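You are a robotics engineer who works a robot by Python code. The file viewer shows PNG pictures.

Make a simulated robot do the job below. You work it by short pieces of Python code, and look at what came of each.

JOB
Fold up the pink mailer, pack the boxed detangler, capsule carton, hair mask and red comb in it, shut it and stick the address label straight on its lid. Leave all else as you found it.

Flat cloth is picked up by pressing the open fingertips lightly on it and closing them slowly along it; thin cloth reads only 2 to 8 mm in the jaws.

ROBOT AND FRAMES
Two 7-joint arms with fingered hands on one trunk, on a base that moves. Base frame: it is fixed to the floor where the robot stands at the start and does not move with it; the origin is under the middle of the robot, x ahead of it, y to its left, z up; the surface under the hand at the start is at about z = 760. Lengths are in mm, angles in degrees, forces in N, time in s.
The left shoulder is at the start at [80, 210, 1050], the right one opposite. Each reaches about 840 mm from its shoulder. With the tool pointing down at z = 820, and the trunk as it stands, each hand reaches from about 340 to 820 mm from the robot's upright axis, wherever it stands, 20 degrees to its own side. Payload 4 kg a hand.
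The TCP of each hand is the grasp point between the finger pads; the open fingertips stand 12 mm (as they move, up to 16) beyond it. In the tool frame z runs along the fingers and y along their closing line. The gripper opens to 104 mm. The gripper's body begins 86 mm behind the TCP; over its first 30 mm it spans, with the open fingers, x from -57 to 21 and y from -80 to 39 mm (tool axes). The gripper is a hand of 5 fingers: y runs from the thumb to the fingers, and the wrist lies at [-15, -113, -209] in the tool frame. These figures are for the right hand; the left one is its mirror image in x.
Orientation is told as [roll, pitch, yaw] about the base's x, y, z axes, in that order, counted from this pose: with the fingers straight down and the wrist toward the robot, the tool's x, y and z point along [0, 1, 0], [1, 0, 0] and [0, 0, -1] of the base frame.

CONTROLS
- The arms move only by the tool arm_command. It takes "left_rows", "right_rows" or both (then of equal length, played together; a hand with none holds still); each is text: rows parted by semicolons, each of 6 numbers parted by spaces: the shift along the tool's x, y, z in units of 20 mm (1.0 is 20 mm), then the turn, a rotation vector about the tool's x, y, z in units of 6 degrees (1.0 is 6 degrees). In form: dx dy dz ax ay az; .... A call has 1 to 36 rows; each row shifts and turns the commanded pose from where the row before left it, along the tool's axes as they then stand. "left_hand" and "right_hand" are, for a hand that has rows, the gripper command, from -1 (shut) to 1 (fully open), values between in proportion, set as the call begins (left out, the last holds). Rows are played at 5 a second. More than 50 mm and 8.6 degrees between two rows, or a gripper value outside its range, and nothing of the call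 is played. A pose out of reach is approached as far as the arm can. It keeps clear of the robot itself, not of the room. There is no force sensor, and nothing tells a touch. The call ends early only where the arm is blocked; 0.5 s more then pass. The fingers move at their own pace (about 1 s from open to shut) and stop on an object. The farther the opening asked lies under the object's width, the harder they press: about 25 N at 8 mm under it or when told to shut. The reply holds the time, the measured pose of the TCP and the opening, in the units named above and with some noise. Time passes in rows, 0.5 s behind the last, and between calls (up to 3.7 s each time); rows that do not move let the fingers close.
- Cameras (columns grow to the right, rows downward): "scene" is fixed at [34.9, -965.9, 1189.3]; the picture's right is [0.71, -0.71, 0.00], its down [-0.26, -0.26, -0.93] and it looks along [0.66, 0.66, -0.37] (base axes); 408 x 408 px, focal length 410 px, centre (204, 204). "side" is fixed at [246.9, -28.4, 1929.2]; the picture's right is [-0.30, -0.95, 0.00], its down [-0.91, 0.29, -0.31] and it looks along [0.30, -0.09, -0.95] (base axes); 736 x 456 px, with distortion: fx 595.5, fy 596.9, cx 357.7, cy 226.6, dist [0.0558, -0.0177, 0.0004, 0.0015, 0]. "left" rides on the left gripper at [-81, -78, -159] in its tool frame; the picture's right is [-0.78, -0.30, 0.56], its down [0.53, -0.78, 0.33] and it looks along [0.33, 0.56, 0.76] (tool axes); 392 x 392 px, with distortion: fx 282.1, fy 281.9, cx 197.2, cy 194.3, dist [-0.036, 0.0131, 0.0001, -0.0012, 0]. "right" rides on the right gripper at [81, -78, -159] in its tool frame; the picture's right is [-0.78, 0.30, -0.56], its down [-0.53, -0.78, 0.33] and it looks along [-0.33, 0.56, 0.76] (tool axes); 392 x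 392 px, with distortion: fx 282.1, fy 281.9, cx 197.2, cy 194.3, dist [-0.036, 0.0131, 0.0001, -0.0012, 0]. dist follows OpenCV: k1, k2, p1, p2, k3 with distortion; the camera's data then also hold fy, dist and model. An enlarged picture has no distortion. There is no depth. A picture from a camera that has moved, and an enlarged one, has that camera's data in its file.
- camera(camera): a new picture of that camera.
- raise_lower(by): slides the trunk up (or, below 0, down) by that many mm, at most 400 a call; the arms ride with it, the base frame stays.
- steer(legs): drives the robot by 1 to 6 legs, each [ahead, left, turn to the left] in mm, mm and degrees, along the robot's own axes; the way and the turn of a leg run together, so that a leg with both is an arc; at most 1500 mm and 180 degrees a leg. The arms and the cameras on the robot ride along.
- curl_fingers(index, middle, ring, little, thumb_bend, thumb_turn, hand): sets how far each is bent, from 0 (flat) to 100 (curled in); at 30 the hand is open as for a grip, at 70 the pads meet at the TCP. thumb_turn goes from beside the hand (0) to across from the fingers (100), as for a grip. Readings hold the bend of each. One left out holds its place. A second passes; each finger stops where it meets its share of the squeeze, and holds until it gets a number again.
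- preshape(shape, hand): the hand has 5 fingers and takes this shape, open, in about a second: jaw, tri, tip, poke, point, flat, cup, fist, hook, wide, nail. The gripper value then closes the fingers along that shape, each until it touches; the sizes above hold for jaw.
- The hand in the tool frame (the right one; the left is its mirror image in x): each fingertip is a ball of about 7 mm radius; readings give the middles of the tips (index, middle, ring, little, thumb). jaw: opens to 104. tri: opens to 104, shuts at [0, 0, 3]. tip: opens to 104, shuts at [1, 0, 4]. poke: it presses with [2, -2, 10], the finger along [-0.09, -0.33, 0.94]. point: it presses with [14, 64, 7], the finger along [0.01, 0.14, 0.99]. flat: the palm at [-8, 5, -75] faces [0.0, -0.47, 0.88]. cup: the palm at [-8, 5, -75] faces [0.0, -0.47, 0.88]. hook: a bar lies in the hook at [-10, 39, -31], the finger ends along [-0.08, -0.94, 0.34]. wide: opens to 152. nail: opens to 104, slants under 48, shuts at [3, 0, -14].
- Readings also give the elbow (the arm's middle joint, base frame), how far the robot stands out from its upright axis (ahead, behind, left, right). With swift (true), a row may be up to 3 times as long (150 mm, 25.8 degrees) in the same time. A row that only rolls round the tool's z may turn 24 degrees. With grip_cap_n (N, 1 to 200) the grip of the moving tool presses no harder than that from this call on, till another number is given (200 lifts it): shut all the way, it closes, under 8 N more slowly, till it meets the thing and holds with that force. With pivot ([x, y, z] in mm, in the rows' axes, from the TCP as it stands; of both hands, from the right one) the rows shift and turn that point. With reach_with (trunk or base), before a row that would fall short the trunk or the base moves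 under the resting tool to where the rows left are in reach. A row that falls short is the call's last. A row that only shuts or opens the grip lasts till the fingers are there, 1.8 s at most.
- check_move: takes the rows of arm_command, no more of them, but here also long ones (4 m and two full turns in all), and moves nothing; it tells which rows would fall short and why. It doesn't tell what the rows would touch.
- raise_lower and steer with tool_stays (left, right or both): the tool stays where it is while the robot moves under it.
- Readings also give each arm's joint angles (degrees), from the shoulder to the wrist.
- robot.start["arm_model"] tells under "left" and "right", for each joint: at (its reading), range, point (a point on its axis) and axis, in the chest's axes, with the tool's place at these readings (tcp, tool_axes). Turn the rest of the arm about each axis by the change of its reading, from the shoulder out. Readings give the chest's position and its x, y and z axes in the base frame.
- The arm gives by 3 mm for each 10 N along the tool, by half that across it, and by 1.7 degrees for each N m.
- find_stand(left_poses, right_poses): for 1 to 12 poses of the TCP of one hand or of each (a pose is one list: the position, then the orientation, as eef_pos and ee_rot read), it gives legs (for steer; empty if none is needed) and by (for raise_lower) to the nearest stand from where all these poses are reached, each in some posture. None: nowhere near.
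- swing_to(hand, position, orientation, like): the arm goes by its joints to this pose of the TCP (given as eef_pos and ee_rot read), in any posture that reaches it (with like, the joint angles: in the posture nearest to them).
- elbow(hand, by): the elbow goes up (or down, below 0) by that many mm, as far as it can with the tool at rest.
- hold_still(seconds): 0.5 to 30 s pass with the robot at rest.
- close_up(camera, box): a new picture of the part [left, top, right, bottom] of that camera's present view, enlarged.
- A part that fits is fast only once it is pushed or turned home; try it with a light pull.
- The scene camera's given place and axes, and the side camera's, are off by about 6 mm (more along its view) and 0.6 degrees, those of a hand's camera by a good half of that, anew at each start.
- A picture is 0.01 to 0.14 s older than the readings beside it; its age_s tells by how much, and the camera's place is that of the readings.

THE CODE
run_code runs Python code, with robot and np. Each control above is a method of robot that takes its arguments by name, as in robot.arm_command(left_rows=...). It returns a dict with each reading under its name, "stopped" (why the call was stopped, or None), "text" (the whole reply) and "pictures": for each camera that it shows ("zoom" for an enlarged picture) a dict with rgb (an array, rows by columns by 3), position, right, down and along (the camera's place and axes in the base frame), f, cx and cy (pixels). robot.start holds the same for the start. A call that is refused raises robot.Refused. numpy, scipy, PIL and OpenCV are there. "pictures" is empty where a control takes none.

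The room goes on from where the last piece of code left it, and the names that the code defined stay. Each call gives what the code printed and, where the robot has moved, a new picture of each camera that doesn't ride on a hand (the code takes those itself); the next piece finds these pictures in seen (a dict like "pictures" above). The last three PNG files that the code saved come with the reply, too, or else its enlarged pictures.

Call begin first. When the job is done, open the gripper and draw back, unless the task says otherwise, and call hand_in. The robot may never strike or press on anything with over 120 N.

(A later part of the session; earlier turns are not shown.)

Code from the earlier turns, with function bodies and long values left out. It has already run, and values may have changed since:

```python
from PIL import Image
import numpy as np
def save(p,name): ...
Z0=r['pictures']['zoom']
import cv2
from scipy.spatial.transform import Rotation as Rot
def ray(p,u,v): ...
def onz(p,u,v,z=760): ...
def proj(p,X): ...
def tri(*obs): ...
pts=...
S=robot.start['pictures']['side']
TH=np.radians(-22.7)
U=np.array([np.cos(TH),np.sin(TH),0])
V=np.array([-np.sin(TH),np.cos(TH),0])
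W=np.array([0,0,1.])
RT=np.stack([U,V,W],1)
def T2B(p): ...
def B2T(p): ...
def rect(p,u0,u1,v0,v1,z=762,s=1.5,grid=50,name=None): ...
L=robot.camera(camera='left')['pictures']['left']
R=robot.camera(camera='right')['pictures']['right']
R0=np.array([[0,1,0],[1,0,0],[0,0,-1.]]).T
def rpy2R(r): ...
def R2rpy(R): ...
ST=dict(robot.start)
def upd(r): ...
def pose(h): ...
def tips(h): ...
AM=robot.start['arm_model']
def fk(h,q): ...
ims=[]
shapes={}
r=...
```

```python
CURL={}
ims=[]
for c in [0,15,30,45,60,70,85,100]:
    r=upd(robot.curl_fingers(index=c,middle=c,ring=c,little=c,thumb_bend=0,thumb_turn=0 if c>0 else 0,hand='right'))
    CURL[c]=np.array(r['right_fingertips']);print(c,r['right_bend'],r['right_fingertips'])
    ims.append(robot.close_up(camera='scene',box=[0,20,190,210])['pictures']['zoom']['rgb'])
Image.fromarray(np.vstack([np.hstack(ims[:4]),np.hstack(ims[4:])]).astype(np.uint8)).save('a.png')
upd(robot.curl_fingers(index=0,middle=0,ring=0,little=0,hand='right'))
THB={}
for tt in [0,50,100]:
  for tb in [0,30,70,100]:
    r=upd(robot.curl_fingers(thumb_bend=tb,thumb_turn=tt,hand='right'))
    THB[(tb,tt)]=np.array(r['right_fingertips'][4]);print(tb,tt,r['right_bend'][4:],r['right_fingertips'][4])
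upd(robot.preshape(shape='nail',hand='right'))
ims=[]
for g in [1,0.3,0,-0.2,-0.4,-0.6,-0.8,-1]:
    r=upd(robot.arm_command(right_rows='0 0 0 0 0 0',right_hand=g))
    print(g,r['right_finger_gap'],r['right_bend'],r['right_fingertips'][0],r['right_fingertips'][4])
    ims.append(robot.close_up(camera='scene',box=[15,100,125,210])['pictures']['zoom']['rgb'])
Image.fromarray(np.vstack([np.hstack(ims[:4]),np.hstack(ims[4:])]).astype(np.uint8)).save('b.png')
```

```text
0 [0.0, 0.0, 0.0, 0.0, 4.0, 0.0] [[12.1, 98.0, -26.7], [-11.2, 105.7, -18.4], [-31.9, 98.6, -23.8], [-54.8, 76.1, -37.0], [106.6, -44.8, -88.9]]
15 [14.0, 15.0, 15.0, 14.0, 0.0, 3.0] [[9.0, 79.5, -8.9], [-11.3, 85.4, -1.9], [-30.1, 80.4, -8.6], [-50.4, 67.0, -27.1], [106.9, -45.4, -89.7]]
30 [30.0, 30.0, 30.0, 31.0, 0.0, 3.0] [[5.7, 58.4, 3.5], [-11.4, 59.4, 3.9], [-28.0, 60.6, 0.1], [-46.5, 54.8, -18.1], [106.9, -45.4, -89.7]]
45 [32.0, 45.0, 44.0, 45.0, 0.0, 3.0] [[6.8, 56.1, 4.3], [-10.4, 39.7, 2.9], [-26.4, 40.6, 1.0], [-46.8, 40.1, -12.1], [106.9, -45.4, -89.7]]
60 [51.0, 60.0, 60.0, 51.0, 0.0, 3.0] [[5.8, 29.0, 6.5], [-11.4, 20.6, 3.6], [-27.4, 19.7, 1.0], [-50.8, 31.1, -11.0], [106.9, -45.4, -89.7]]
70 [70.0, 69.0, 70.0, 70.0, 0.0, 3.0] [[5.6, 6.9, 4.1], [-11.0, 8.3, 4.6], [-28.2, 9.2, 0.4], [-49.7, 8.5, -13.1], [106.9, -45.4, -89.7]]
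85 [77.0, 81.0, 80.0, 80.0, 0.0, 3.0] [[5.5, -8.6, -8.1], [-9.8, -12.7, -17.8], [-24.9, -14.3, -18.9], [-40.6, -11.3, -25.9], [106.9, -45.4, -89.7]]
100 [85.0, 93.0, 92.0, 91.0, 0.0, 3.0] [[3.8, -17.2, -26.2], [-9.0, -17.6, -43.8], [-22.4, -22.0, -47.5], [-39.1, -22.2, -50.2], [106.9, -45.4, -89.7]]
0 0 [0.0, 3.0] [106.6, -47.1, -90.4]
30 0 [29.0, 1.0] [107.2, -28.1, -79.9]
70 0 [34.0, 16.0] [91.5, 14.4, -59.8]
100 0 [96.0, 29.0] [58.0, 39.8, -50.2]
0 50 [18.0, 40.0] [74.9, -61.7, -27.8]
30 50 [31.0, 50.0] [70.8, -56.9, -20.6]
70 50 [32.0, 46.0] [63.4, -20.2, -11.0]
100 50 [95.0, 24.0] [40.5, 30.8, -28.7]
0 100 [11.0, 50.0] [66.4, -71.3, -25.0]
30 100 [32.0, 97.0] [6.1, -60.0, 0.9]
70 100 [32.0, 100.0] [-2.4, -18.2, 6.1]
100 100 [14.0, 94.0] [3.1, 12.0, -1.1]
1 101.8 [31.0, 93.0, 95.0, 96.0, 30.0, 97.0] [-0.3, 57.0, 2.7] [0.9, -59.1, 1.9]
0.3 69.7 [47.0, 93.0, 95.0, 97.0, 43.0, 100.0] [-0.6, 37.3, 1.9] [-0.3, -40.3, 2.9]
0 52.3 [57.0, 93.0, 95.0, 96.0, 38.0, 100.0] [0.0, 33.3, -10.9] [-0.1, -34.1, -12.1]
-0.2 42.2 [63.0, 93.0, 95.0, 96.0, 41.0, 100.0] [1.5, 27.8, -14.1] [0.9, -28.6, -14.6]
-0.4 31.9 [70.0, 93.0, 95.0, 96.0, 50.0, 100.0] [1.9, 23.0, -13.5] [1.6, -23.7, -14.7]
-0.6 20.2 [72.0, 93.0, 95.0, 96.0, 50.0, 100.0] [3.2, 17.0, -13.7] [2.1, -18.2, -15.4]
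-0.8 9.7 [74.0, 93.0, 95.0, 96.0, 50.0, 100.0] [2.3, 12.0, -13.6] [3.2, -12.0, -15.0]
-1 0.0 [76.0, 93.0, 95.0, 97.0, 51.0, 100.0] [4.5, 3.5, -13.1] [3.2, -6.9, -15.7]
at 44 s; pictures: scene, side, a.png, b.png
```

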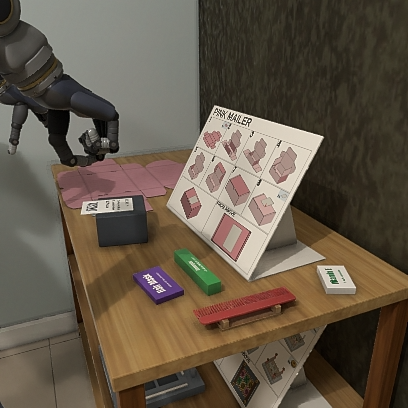

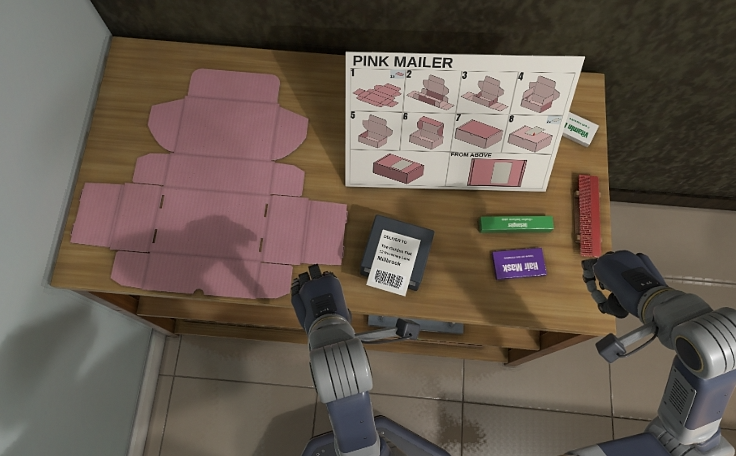

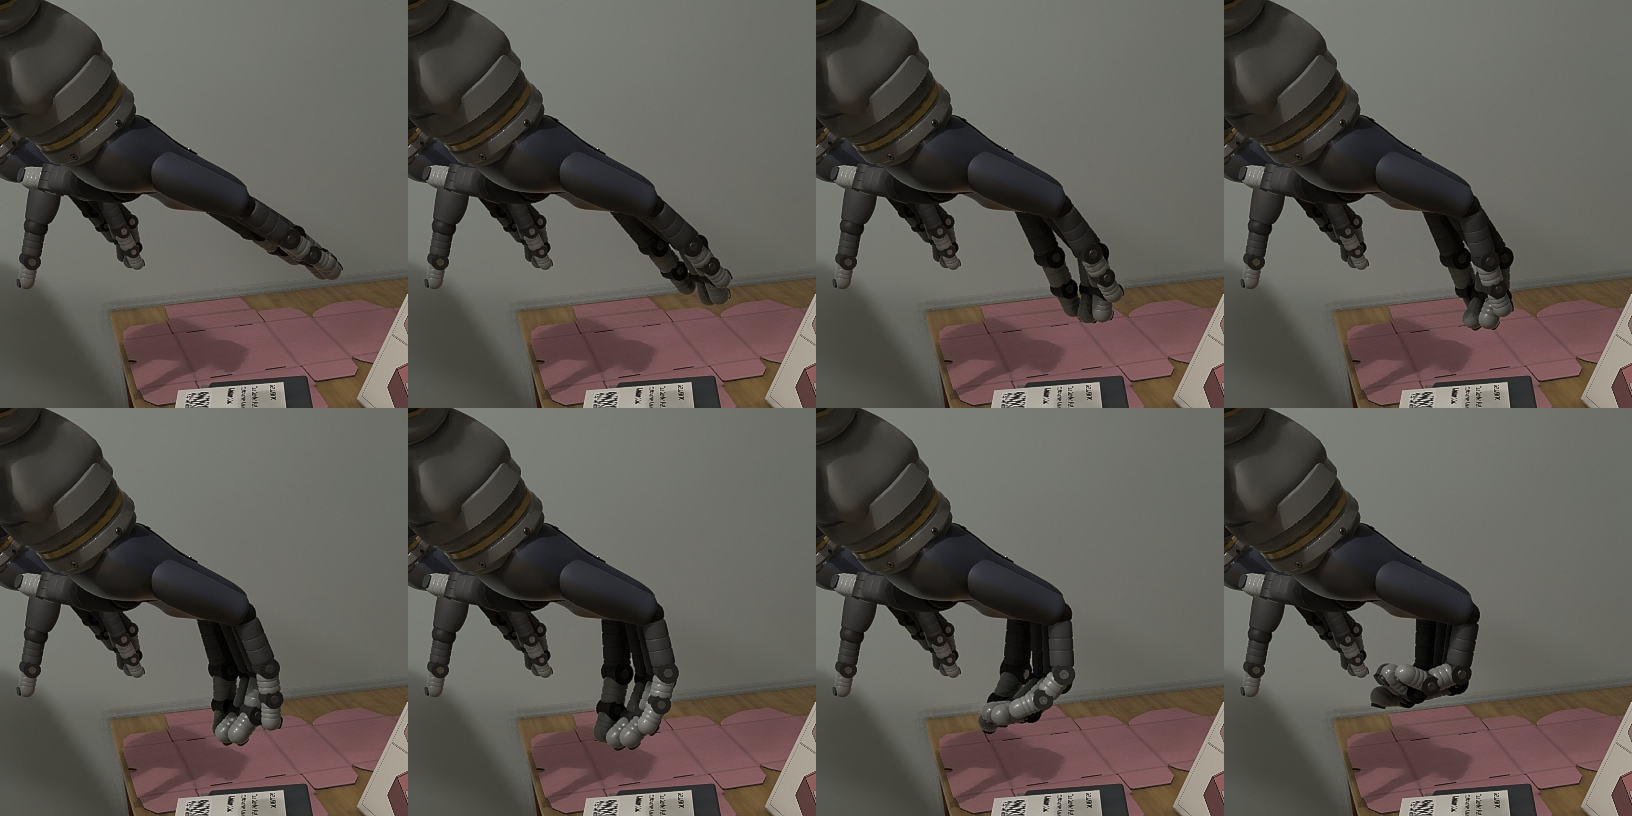

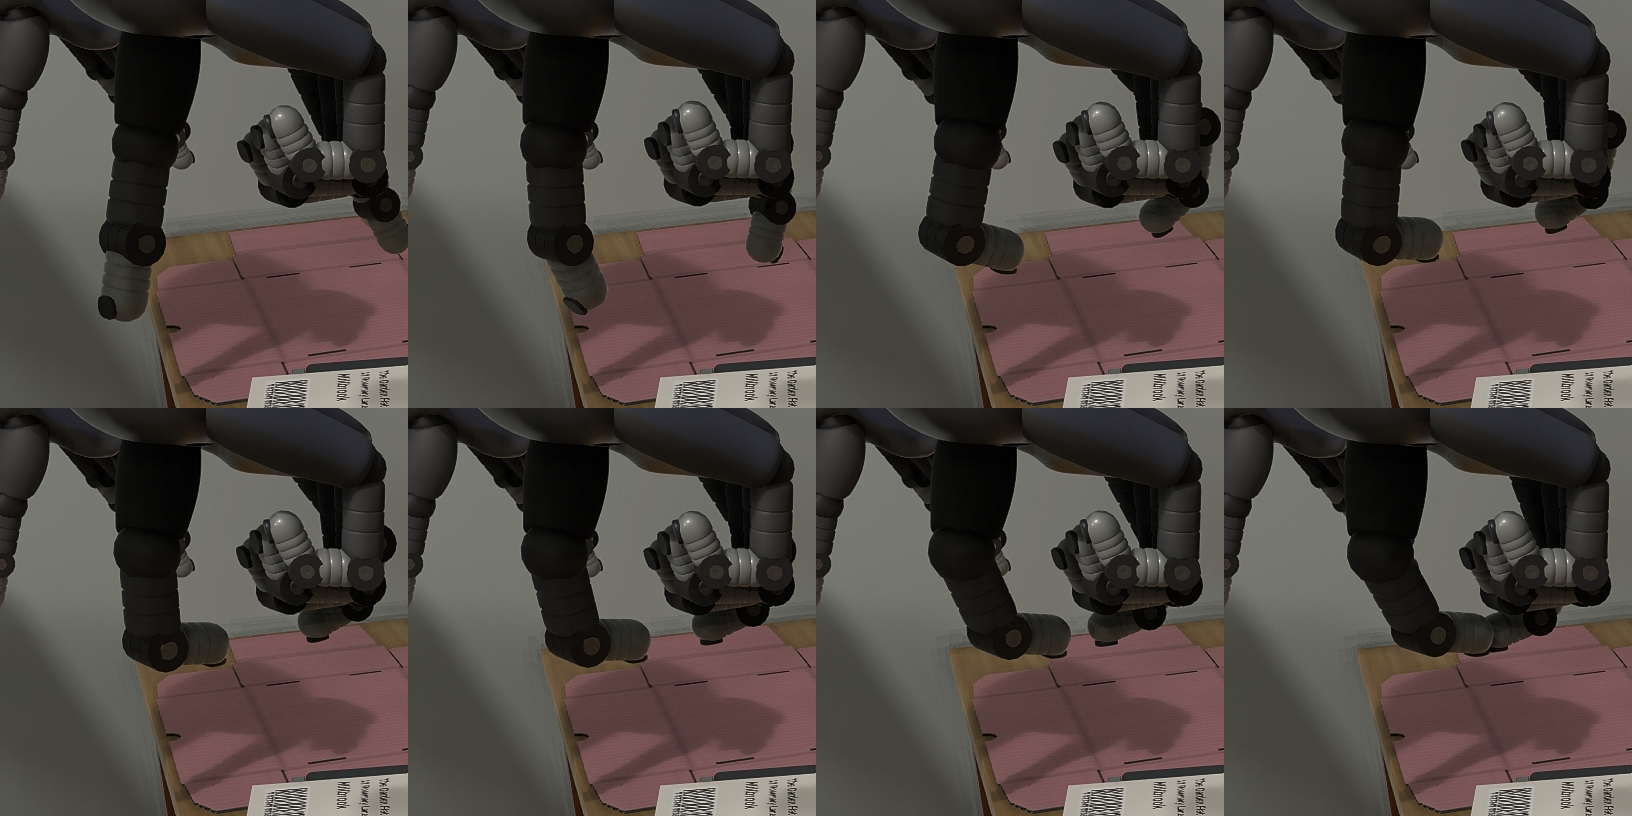

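```python
upd(robot.preshape(shape='jaw',hand='right'))
r=upd(robot.raise_lower(by=200)); print(r['stopped'])
r=upd(robot.steer(legs=[[0,0,-22.8]])); print(r['text'])
def Rx(a): return Rot.from_euler('x',a,degrees=True).as_matrix()
def Ry(a): return Rot.from_euler('y',a,degrees=True).as_matrix()
def Rz(a): return Rot.from_euler('z',a,degrees=True).as_matrix()
def ori(yaw=0,pitch=0,roll=0):
    # table frame; pitch>0 lifts the fingers forward (hand more level); roll about the forward axis
    return Rz(yaw)@Rx(roll)@Ry(-pitch)@R0
CMD={}
def sync(h=None):
    for k in ([h] if h else ['left','right']): CMD[k]=pose(k)
sync()
def slerp(Ra,Rb,t): return Ra@Rot.from_rotvec(t*Rot.from_matrix(Ra.T@Rb).as_rotvec()).as_matrix()
def angd(Ra,Rb): return np.degrees(np.linalg.norm(Rot.from_matrix(Ra.T@Rb).as_rotvec()))
def torows(start,path):
    p,R=start;out=[]
    for q,S_ in path:
        d=R.T@(np.array(q)-p)/20;w=np.degrees(Rot.from_matrix(R.T@S_).as_rotvec())/6
        out.append(' '.join('%.4f'%x for x in list(d)+list(w)));p,R=np.array(q,float),S_
    return ';'.join(out)
def nsteps(a,b,step,rstep): return max(1,int(np.ceil(max(np.linalg.norm(np.array(b[0])-a[0])/step,angd(a[1],b[1])/rstep))))
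def seg(a,b,n): return [(a[0]+(np.array(b[0])-a[0])*(i+1)/n,slerp(a[1],b[1],(i+1)/n)) for i in range(n)]
def chest():
    return B2T(ST['chest position']), RT.T@np.array(ST['chest axes']).T
def status():
    for h in ['left','right']:
        p,R=pose(h);print(h,'p',p,'err',p-CMD[h][0],'%.1f'%angd(R,CMD[h][1]),'elb',B2T(ST[h+'_elbow']),'q',np.round(ST[h+'_joint angles']).astype(int),'gap',ST[h+'_finger_gap'])
def play(L=None,R=None,lh=None,rh=None,chunk=36,**kw):
    n=max(len(L or []),len(R or []))
    P={}
    if L: P['left']=list(L)+[L[-1]]*(n-len(L))
    if R: P['right']=list(R)+[R[-1]]*(n-len(R))
    for i in range(0,n,chunk):
        a=dict(kw)
        for h in P:
            a[h+'_rows']=torows(CMD[h],P[h][i:i+chunk])
        if lh is not None and L: a['left_hand']=lh
        if rh is not None and R: a['right_hand']=rh
        r=upd(robot.arm_command(**a))
        if r['stopped']:
            print('STOPPED',r['stopped']);
            for h in P: sync(h)
            return False
        for h in P: CMD[h]=P[h][min(i+chunk,n)-1]
        extra=[l for l in r['text'].split('\n') if l.split(':')[0] not in r]
        if extra: print(extra)
    return True
def mv(L=None,R=None,step=30,rstep=7,**kw):
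    # L,R: (p,Rmat) targets; None entries keep
    T={}
    for h,t in (('left',L),('right',R)):
        if t is not None: T[h]=(np.array(t[0],float) if t[0] is not None else CMD[h][0], t[1] if t[1] is not None else CMD[h][1])
    n=max(nsteps(CMD[h],T[h],step,rstep) for h in T)
    return play(L=seg(CMD['left'],T['left'],n) if 'left' in T else None,R=seg(CMD['right'],T['right'],n) if 'right' in T else None,**kw)
status(); print(chest())
```

```text
None
time_s: 49.6
left_eef_pos: [377.0, -205.9, 1167.1]
left_ee_rot: [0.0, 0.2, -22.7]
left_finger_gap: 103.7
left_shape: jaw
left_bend: [30.0, 30.0, 30.0, 30.0, 30.0, 97.0]
left_fingertips: [[-5.5, 57.2, 2.3], [10.9, 59.6, 4.1], [27.9, 60.0, 0.8], [42.8, 57.3, -19.3], [-0.5, -59.3, 1.9]]
left_joint angles: [-65.8, 65.3, 24.7, 100.0, -57.1, -115.4, 1.8]
left_elbow: [153.1, -100.8, 1109.3]
right_eef_pos: [132.4, -528.7, 1215.7]
right_ee_rot: [0.1, 0.1, -22.6]
right_finger_gap: 103.9
right_shape: jaw
right_bend: [30.0, 30.0, 30.0, 30.0, 30.0, 97.0]
right_fingertips: [[5.4, 57.4, 2.4], [-10.2, 58.6, 3.5], [-26.8, 59.8, -0.3], [-43.3, 56.6, -19.0], [-0.1, -58.7, 2.2]]
right_joint angles: [88.8, 76.6, -28.8, 106.6, 85.1, -115.4, 5.9]
right_elbow: [-122.5, -491.2, 1164.5]
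trunk travel left (down, up): [-624.0, 216.0]
robot x, y, heading: [-0.6, -0.0, -22.6]
stands out: [503.0, 270.0, 294.0, 558.0]
chest position: [0.6, -3.0, 1249.2]
chest axes: [[0.9222, -0.3867, -0.002], [0.3867, 0.9222, 0.0017], [0.0012, -0.0023, 1.0]]
left p [ 427.3  -44.5 1167.1] err [0. 0. 0.] 0.0 elb [ 180.1  -33.9 1109.3] q [ -66   65   25  100  -57 -115    2] gap 103.7
right p [ 326.2 -436.7 1215.7] err [0. 0. 0.] 0.0 elb [  76.5 -500.4 1164.5] q [  89   77  -29  107   85 -115    6] gap 103.9
(array([   1.7,   -2.5, 1249.2]), array([[ 1.,  0.,  0.],
       [-0.,  1., -0.],
       [-0.,  0.,  1.]]))
at 50 s; pictures: scene, side
```

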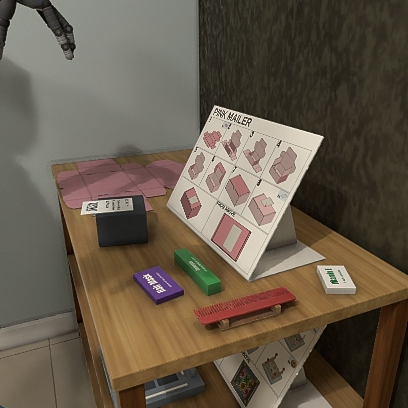

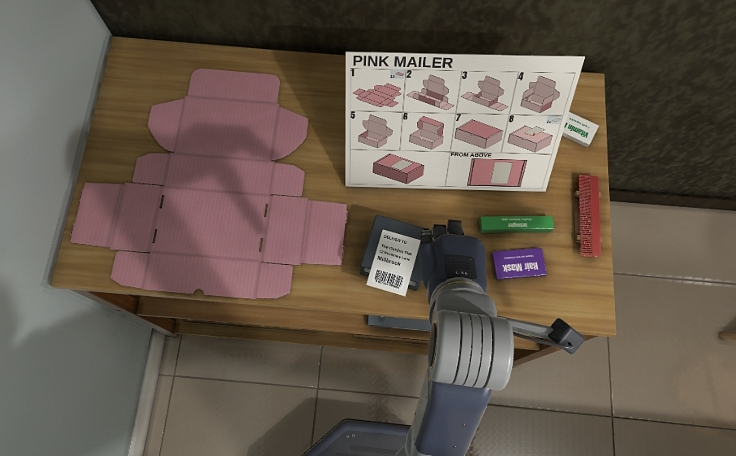

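```python
mv(L=((450,170,1050),ori(0,20)),R=((450,-200,1050),ori(0,20)));status();print(ST['stands out'])
mv(L=((470,130,950),ori(-30,20)),R=((470,-160,950),ori(30,20)));status();print(ST['stands out'])
def arm(h,q=None):
    q=ST[h+'_joint angles'] if q is None else q
    c,Rc=chest();p,R,P,A=fk(h,q)
    return c+Rc@p,Rc@R,c+P@Rc.T,A@Rc.T
for h in ['left','right']:
    p,R,P,A=arm(h);print(p-pose(h)[0],angd(R,pose(h)[1]));print(P)
print(ST['trunk travel left (down, up)'],chest()[0])
```

```text
left p [ 447.1  171.5 1051. ] err [-2.9  1.5  1. ] 0.2 elb [107.3  75.  981.6] q [-70  28  72 135 -14 -84 -21] gap 103.7
right p [ 450.6 -200.9 1050.3] err [ 0.6 -0.9  0.3] 0.2 elb [ 125.6 -408.7 1027.6] q [ 71  42 -84 135  15 -82  39] gap 103.9
[518.0, 270.0, 294.0, 480.0]
left p [468.4 132.5 952.2] err [-1.6  2.5  2.2] 0.4 elb [ 70.9 168.6 950. ] q [-73   7  83 118  29 -74 -40] gap 103.7
right p [ 470.8 -162.3  949.9] err [ 0.8 -2.3 -0.1] 0.1 elb [  90.5 -444.8 1062.6] q [  83   51 -104  116   42  -40    8] gap 103.9
[543.0, 270.0, 290.0, 524.0]
[-1.2  0.7  1.3] 0.2597594396907015
[[  80.6  210.9 1319.1]
 [  80.6  210.8 1249.1]
 [  83.9  199.8 1159.8]
 [  72.   170.4  951.3]
 [ 144.5  191.5 1014. ]
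 [ 319.   235.2 1110.1]
 [ 370.2  205.9 1072.4]]
[-1.7  1.5  1.8] 0.08444272442675618
[[  80.3 -209.1 1319.6]
 [  80.3 -209.2 1249.6]
 [  88.5 -278.4 1192.7]
 [  88.4 -445.2 1063.5]
 [ 156.5 -378.8 1087.2]
 [ 322.4 -262.2 1109.9]
 [ 373.2 -233.1 1071.6]]
[-624.0, 216.0] [   2.2   -1.3 1249.2]
at 54 s; pictures: scene, side
```

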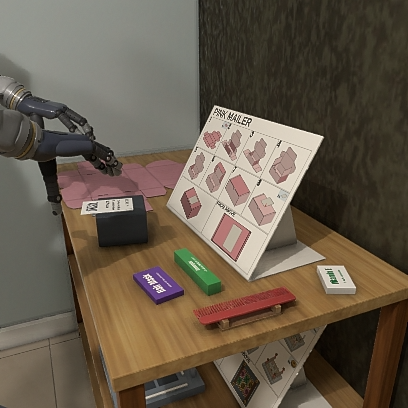

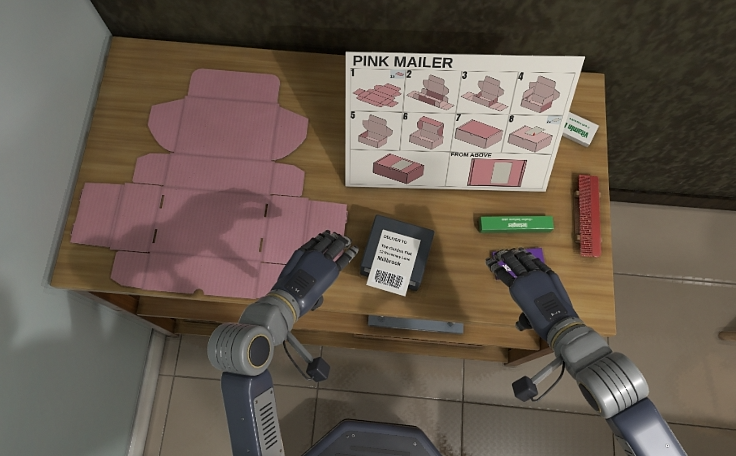

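```python
for i in range(6):
    r=upd(robot.hold_still(seconds=0.5)); print(pose('left')[0],pose('right')[0],r['left_ee_rot'],r['robot x, y, heading'],r['chest position'])
mv(L=((430,130,1020),ori(-30,20)),R=((430,-160,1020),ori(30,20)))
r=upd(robot.steer(legs=[[110,360,0]])); print(r['stopped'],r['robot x, y, heading'],B2T(list(r['robot x, y, heading'][:2])+[0]),r['stands out'])
sync();status()
```

```text
[468.  132.  950.9] [ 471.4 -160.4  949. ] [0.4, -20.2, -52.8] [-0.6, -0.0, -22.6] [1.7, -1.9, 1249.2]
[468. 132. 951.] [ 471.4 -160.3  949.1] [0.4, -20.2, -52.8] [-0.6, -0.0, -22.6] [1.7, -1.9, 1249.2]
[468. 132. 951.] [ 471.4 -160.3  949.1] [0.4, -20.2, -52.8] [-0.6, -0.0, -22.6] [1.7, -1.9, 1249.2]
[468.  132.  950.9] [ 471.4 -160.4  949.1] [0.4, -20.2, -52.8] [-0.6, -0.0, -22.6] [1.7, -1.9, 1249.2]
[468.  132.  950.9] [ 471.4 -160.3  949.1] [0.4, -20.2, -52.8] [-0.6, -0.0, -22.6] [1.7, -1.9, 1249.2]
[468. 132. 951.] [ 471.4 -160.4  949.1] [0.4, -20.2, -52.8] [-0.6, -0.0, -22.6] [1.7, -1.9, 1249.2]
None [240.4, 287.2, -22.8] [110.9 357.7   0. ] [503.0, 270.0, 294.0, 542.0]
left p [ 538.9  484.4 1020.2] err [0. 0. 0.] 0.0 elb [213.9 479.8 961.1] q [-62  17  76 131  23 -93 -39] gap 103.7
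right p [ 541.4  189.1 1020.4] err [0. 0. 0.] 0.0 elb [ 187.3 -107.7 1082.9] q [ 86  56 -96 130  48 -51  14] gap 103.9
at 61 s; pictures: scene, side
```

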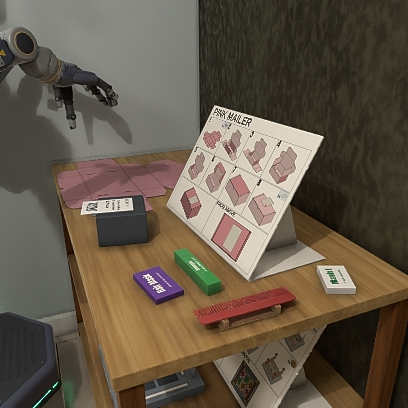

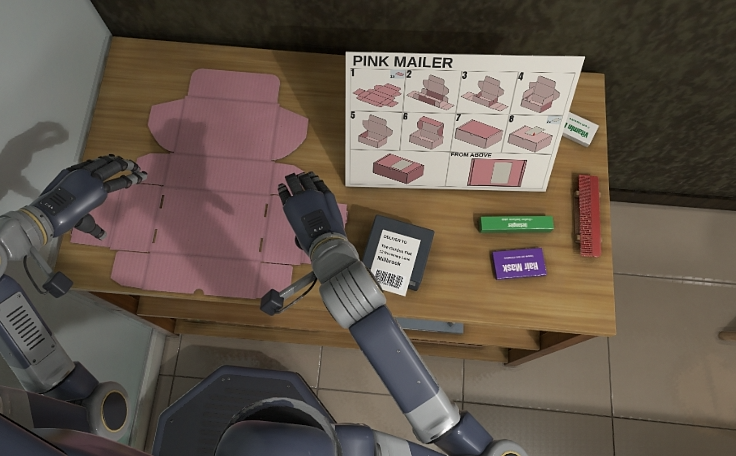

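```python
def cam(c): return robot.camera(camera=c)['pictures'][c]
def zoom(c,box): return robot.close_up(camera=c,box=[float(b) for b in box])['pictures']['zoom']
CAL=[]
def grab():
    upd(robot.hold_still(seconds=0.5))
    for h in ['left','right']:
        p=cam(h);CAL.append((h,p,pose(h)))
grab()
mv(L=((560,480,930),ori(-10,10)),R=((600,240,960),ori(60,20)));grab();status()
mv(L=((640,520,900),ori(0,0)),R=((640,250,900),ori(20,0)));grab();status()
mv(L=((520,500,900),ori(-40,30)),R=((500,260,900),ori(30,30)));grab();status()
Image.fromarray(np.vstack([np.hstack([c[1]['rgb'] for c in CAL if c[0]==h]) for h in ['left','right']]).astype(np.uint8)).save('a.png')
Image.fromarray(np.vstack([np.hstack([rect(c[1],420,1000,100,700,s=0.75) for c in CAL if c[0]==h]) for h in ['left','right']]).astype(np.uint8)).save('b.png')
print(ST['stands out'])
print({k:v for k,v in CAL[0][1].items() if k!='rgb'})
```

```text
left p [558.9 480.5 930.4] err [-1.1  0.5  0.4] 0.2 elb [172.4 575.4 944.1] q [-88  -2  76 121   0 -73   2] gap 103.7
right p [599.6 241.3 958.9] err [-0.4  1.3 -1.1] 0.5 elb [ 287.  -102.7 1106.3] q [ 65  62 -94  98  94 -41 -41] gap 103.9
left p [640.6 521.  899.5] err [ 0.6  1.  -0.5] 0.1 elb [270.  432.1 992.9] q [-53  32  66  99 -18 -75 -20] gap 103.7
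right p [640.5 253.  897.5] err [ 0.5  3.  -2.5] 0.1 elb [ 366.8  -46.  1096.4] q [ 43  59 -92  95  37 -60  38] gap 103.9
STOPPED stopped in row 7 (left hand): the arm was blocked; the commanded pose is now the measured one
left p [570.1 503.4 904.4] err [-0.2 -1.1  2.2] 0.3 elb [138.6 660.7 969.1] q [-70 -20  66 114  36 -50 -16] gap 103.8
right p [554.6 258.1 900. ] err [1.2 0.2 1.4] 0.1 elb [ 231.   -75.1 1047.2] q [  76   46 -118  116    7  -42   41] gap 103.9
[531.0, 270.0, 365.0, 506.0]
{'position': array([ 543. ,  291.7, 1142.4]), 'right': array([-0.7, -0.4, -0.6]), 'down': array([ 0.1,  0.8, -0.6]), 'along': array([ 0.7, -0.4, -0.5]), 'f': 282.1, 'cx': 197.2, 'cy': 194.3, 'fy': 281.9, 'dist': array([-0.,  0.,  0., -0.,  0.]), 'model': 'radial', 'age_s': 0.041}
at 69 s; pictures: scene, side, a.png, b.png
```

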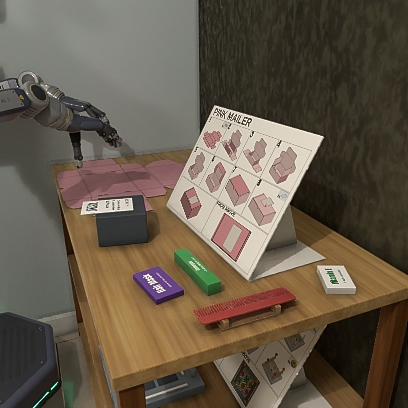

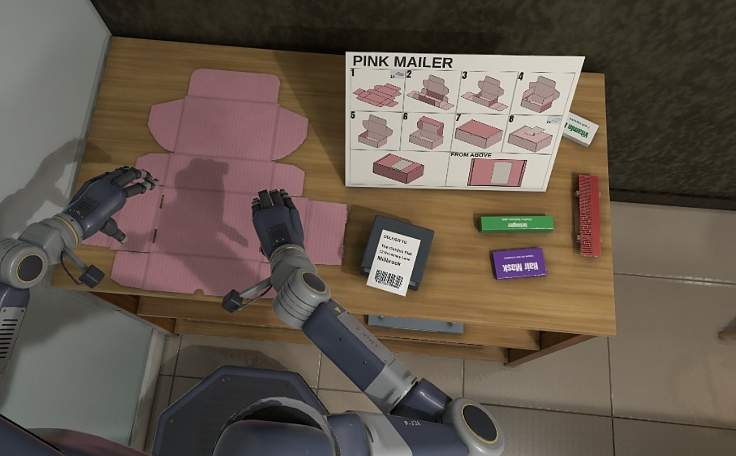

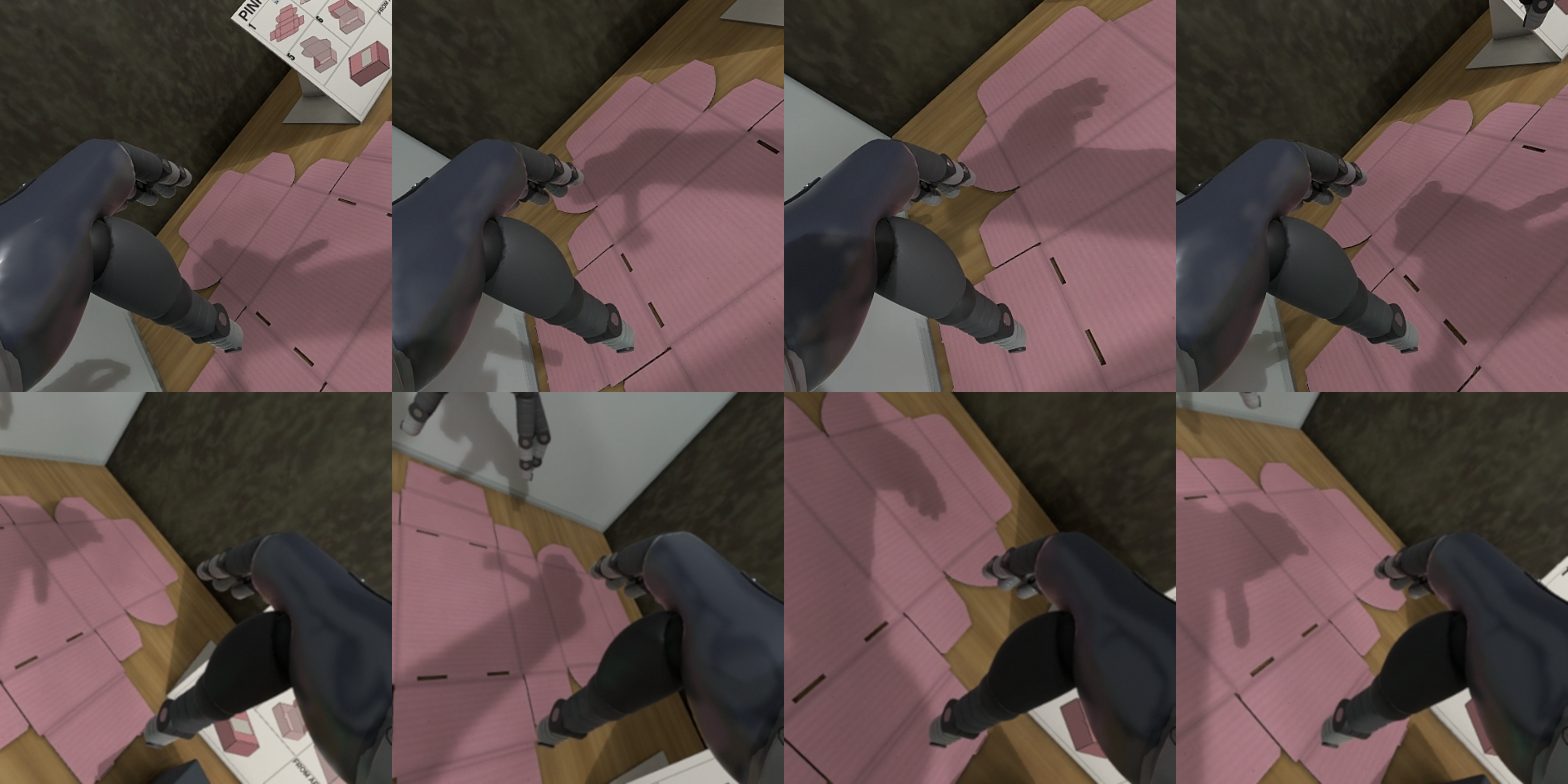

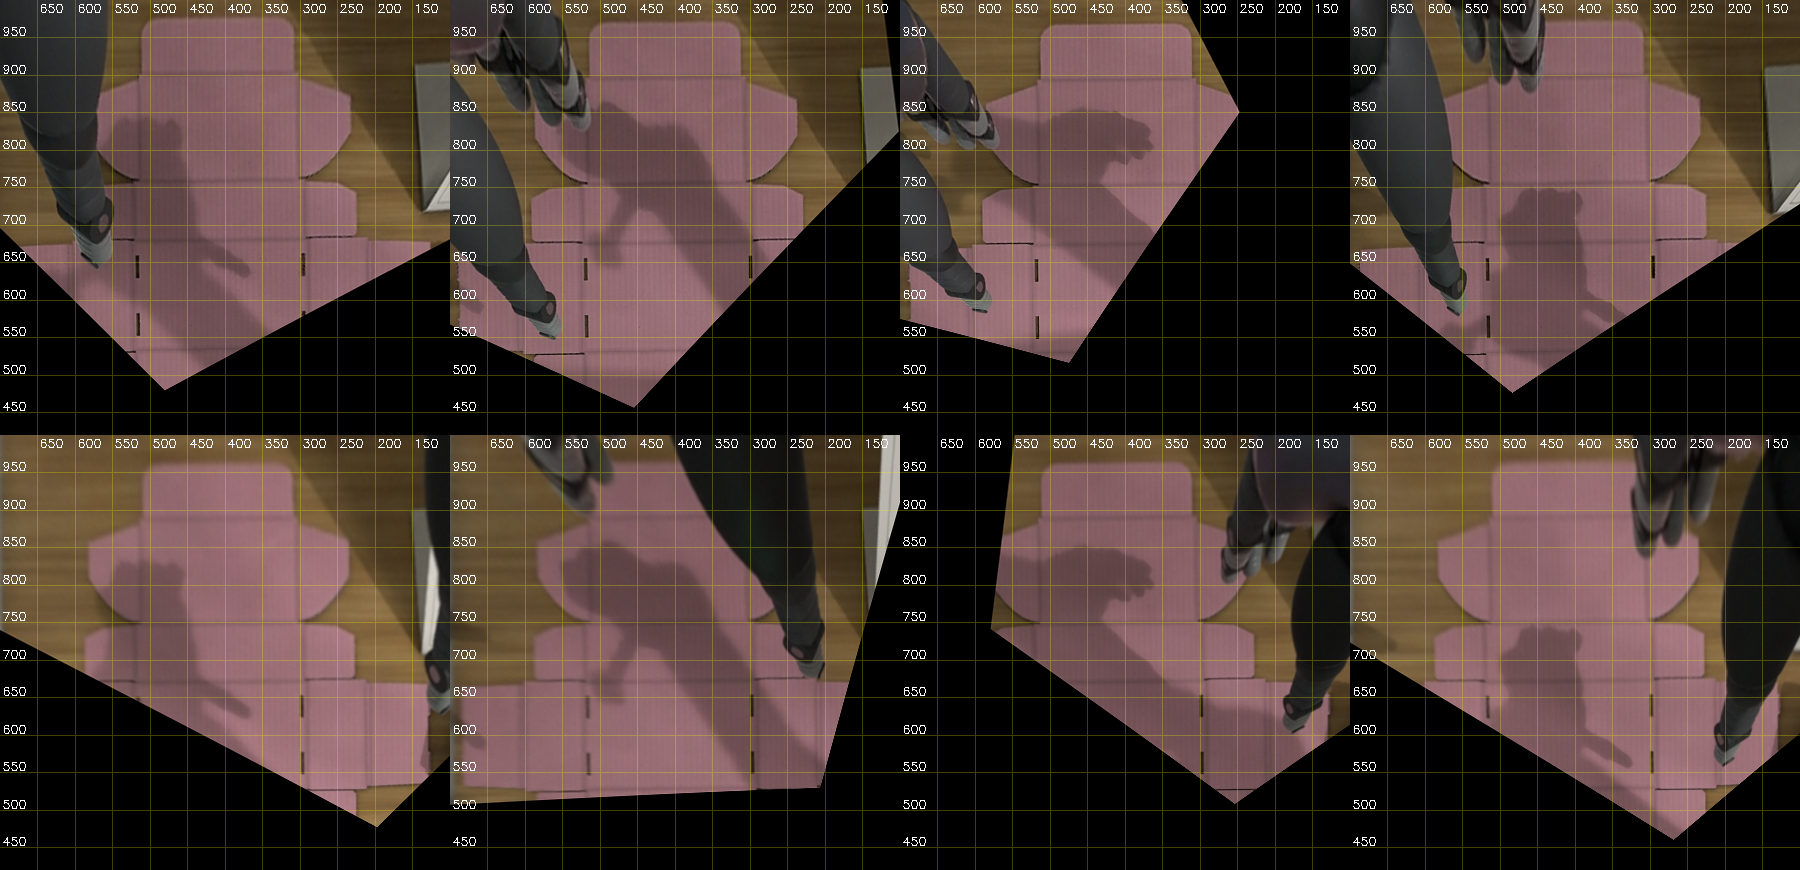

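```python
r=upd(robot.raise_lower(by=60))
r=upd(robot.steer(legs=[[0,-160,0]])); print(r['stopped'],B2T(list(r['robot x, y, heading'][:2])+[0]),r['stands out'])
sync();status()
print(robot.check_move(left_rows='0 2 0 0 0 0;0 2 0 0 0 0')['text'])
LOG=[]
def base(): return B2T(list(ST['robot x, y, heading'][:2])+[0]),ST['robot x, y, heading'][2]+22.7
def wallgap():
    p,R,P,A=arm('left'); return 712-max(P[3][1]+62,P[5][1]+62,P[4][1]+50)
_play=play
def play(L=None,R=None,lh=None,rh=None,chunk=None,guard=25,**kw):
    n=max(len(L or []),len(R or []))
    if L: L=list(L)+[L[-1]]*(n-len(L))
    if R: R=list(R)+[R[-1]]*(n-len(R))
    i=0
    while i<n:
        g=wallgap()
        k=36 if not L else int(np.clip((g-guard)/22,1,12))
        if chunk: k=min(k,chunk)
        ok=_play(L[i:i+k] if L else None,R[i:i+k] if R else None,lh,rh,**kw)
        LOG.append((list(ST['left_joint angles']),list(ST['right_joint angles'])))
        if not ok: return False
        i+=k
        if L and wallgap()<guard and wallgap()<g-1 and i<n:
            print('WALL GUARD',wallgap(),'at',i,'of',n);return False
    return True
print(wallgap())
```

```text
None [108.1 194.3   0. ] [531.0, 270.0, 363.0, 507.0]
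left p [570.2 343.  962.5] err [0. 0. 0.] 0.0 elb [ 137.7  497.4 1027.6] q [-70 -19  66 114  35 -51 -17] gap 103.8
right p [553.2  95.9 959.6] err [0. 0. 0.] 0.0 elb [ 228.7 -239.2 1112. ] q [  75   47 -118  116    7  -42   42] gap 103.9
every row is in reach
left fingertips at the last pose, as now bent (base frame): [[744.0, -2.0, 1006.0], [757.0, 9.0, 1005.0], [770.0, 21.0, 1008.0], [775.0, 38.0, 1024.0], [672.0, 83.0, 968.0]]
151.6631472870397
at 73 s; pictures: scene, side
```

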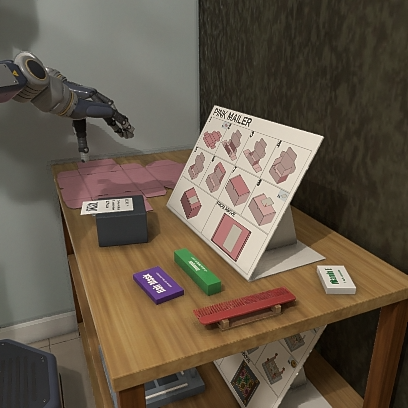

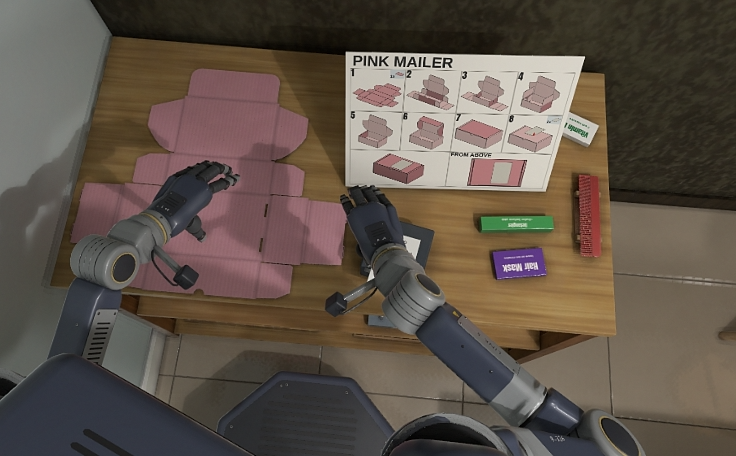

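```python
upd(robot.preshape(shape='poke',hand='left'))
def M(h,p=None,R=None,**kw):
    return mv(L=(p,R),**kw) if h=='left' else mv(R=(p,R),**kw)
def probe(h,d,step=1.5,maxn=20,thr=1.5,fi=0,verb=True):
    d=np.array(d,float);d/=np.linalg.norm(d)
    t0=tips(h)[fi];c0=CMD[h][0].copy()
    for i in range(maxn):
        M(h,CMD[h][0]+d*step)
        lag=(CMD[h][0]-c0)@d-(tips(h)[fi]-t0)@d
        if verb: print(i,'tip',tips(h)[fi],'tcp',pose(h)[0],'lag %.1f'%lag)
        if lag>thr: return True
    return False
M('left',(600,405,860),ori(-10,0));sync('left');M('left',(600,405,795));sync('left');status()
print(tips('left'))
probe('left',(0,0,-1),thr=2.5)
```

```text
left p [600.6 404.7 794.9] err [0. 0. 0.] 0.0 elb [ 193.8  487.4 1020.7] q [-104  -17   93   83   18  -47   -1] gap 0.0
right p [554.5  96.6 959. ] err [ 1.3  0.6 -0.6] 0.0 elb [ 228.7 -239.2 1112. ] q [  75   47 -118  116    7  -42   42] gap 103.9
[[600.6 402.5 792. ]
 [598.7 414.3 842. ]
 [597.7 430.3 849.3]
 [597.9 443.5 856.9]
 [596.5 399.1 836.4]]
0 tip [600.8 401.7 791.2] tcp [600.9 404.  794.1] lag 0.7
1 tip [601.4 401.5 789.4] tcp [601.5 403.7 792.3] lag 0.4
2 tip [600.3 400.1 788.3] tcp [600.3 402.3 791.2] lag 0.8
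3 tip [600.2 401.4 786. ] tcp [600.2 403.6 788.9] lag 0.0
4 tip [599.9 401.9 787.1] tcp [600.  404.2 790. ] lag 2.6
at 80 s; pictures: scene, side
```

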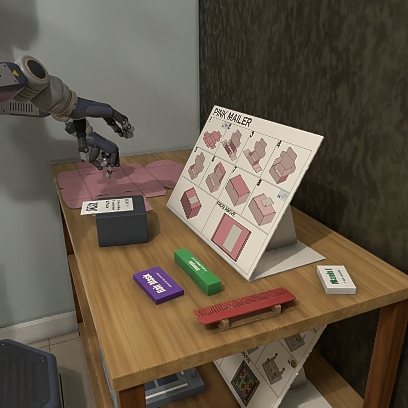

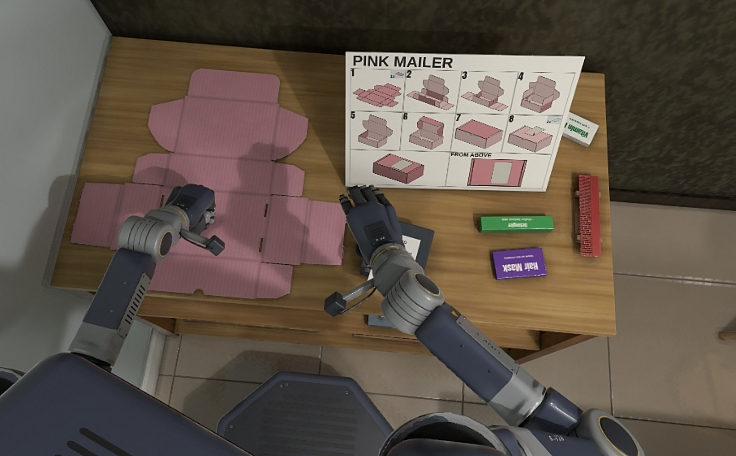

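```python
for i in range(14):
    M('left',CMD['left'][0]+[0,0,-1.5])
    p,R=pose('left');print('cmd %.1f'%CMD['left'][0][2],'err',p-CMD['left'][0],'tip',tips('left')[0],ST['left_fingertips'][0],ST['left_ee_rot'])
    if tips('left')[0][2]-(CMD['left'][0][2]-2.9)>4.5: break
```

```text
cmd 785.9 err [-0.2 -3.   1.6] tip [600.3 399.5 784.6] [-2.2, 0.3, 2.9] [-0.1, -0.1, -32.7]
cmd 784.4 err [ 0.4 -2.   1.2] tip [601.  400.5 782.7] [-2.2, 0.3, 2.9] [-0.1, -0.1, -32.7]
cmd 782.9 err [ 0.2 -1.5  1.8] tip [600.8 401.  781.8] [-2.2, 0.3, 2.9] [-0.1, -0.1, -32.7]
cmd 781.4 err [ 0.3 -2.3  1.5] tip [600.8 400.3 780. ] [-2.2, 0.3, 2.9] [-0.1, -0.1, -32.7]
cmd 779.9 err [-0.4 -2.7 -0.7] tip [600.1 399.9 776.3] [-2.2, 0.3, 2.9] [-0.1, -0.1, -32.7]
cmd 778.4 err [ 1.2 -2.2 -0.2] tip [601.8 400.3 775.3] [-2.2, 0.3, 2.9] [-0.1, -0.1, -32.7]
cmd 776.9 err [-0.9 -2.1  1.1] tip [599.7 400.4 775.1] [-2.2, 0.3, 2.9] [-0.1, -0.1, -32.7]
cmd 775.4 err [-0.5 -2.2  0.3] tip [600.  400.4 772.8] [-2.2, 0.3, 2.9] [-0.1, -0.1, -32.7]
cmd 773.9 err [ 0.6 -1.5  0.2] tip [601.2 401.  771.2] [-2.2, 0.3, 2.9] [-0.1, -0.1, -32.7]
cmd 772.4 err [ 0.6 -1.9  1.4] tip [601.1 400.6 770.9] [-2.2, 0.3, 2.9] [-0.1, -0.1, -32.7]
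cmd 770.9 err [ 0.6 -2.7  2. ] tip [600.6 399.7 769.5] [-2.4, -0.2, 3.4] [-0.1, -0.3, -32.7]
cmd 769.4 err [ 0.8 -2.7  3.4] tip [600.1 399.3 769.4] [-2.9, -0.9, 3.4] [-0.1, -0.4, -32.6]
cmd 767.9 err [ 2.4 -2.8  5.9] tip [601.3 399.6 771.1] [-2.6, -1.3, 2.7] [-0.1, -0.5, -32.6]
at 87 s; pictures: scene, side
```

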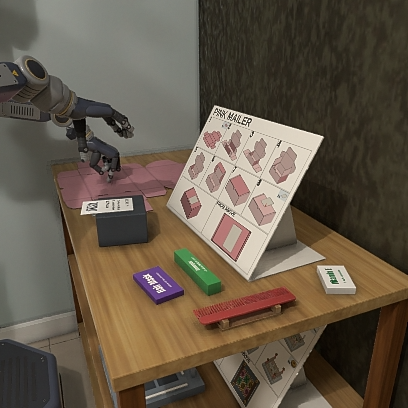

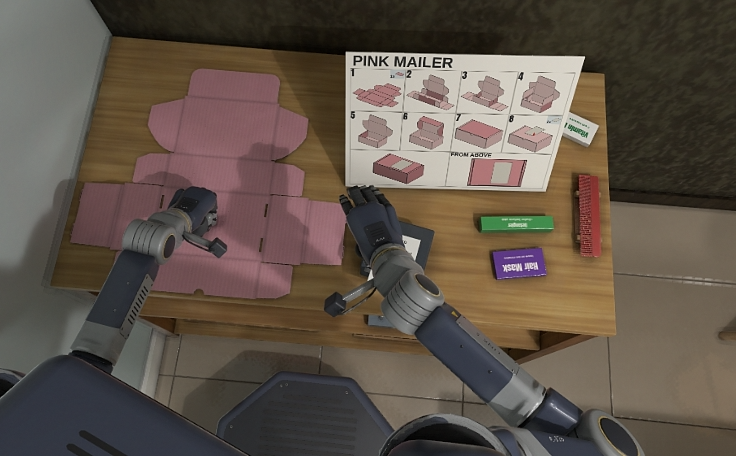

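```python
CMD['left']=(CMD['left'][0]+[0.2,-2.1,0.8],CMD['left'][1])
M('left',(600,430,900),ori(-10,0))
upd(robot.preshape(shape='jaw',hand='left'))
grab()
mv(L=((660,500,950),ori(20,0)),R=((580,180,980),ori(10,0)));grab();status()
mv(L=((560,520,960),ori(20,-10)),R=((620,230,950),ori(70,0)));grab();status()
mv(L=((600,460,980),ori(-50,0)),R=((520,160,980),ori(40,0)));grab();status()
print(wallgap())
Image.fromarray(np.vstack([np.hstack([c[1]['rgb'] for c in CAL[8:] if c[0]==h]) for h in ['left','right']]).astype(np.uint8)).save('a.png')
```

```text
left p [611.6 446.3 910.3] err [-48.4 -53.7 -39.7] 23.3 elb [ 228.1  584.7 1069.3] q [-106  -37   91   98   26  -62   20] gap 97.5
right p [567.3 148.2 972.4] err [-12.7 -31.8  -7.6] 9.3 elb [ 312.5 -165.  1074.7] q [ 45  39 -93 112  10 -73  46] gap 103.9
left p [527.8 504.1 919.8] err [-32.2 -15.9 -40.2] 23.3 elb [ 166.8  604.1 1085.5] q [-89 -42  86 106  38 -72  10] gap 97.5
right p [604.3 203.7 949.5] err [-15.7 -26.3  -0.5] 9.6 elb [ 410.7 -176.7 1177.2] q [ 32  64 -95  85  78 -43 -30] gap 103.9
WALL GUARD 22.854236379404256 at 4 of 11
left p [532.8 478.9 927.2] err [-41.8 -19.3 -40.1] 23.2 elb [ 176.   625.8 1102.8] q [-91 -47  85 103  57 -66 -16] gap 97.5
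right p [570.1 173.5 956.1] err [-13.5 -31.1  -4.8] 9.6 elb [ 374.  -214.9 1172. ] q [  43   62 -101   98   62  -42   -8] gap 103.9
23.001588055475736
at 106 s; pictures: scene, side, a.png
```

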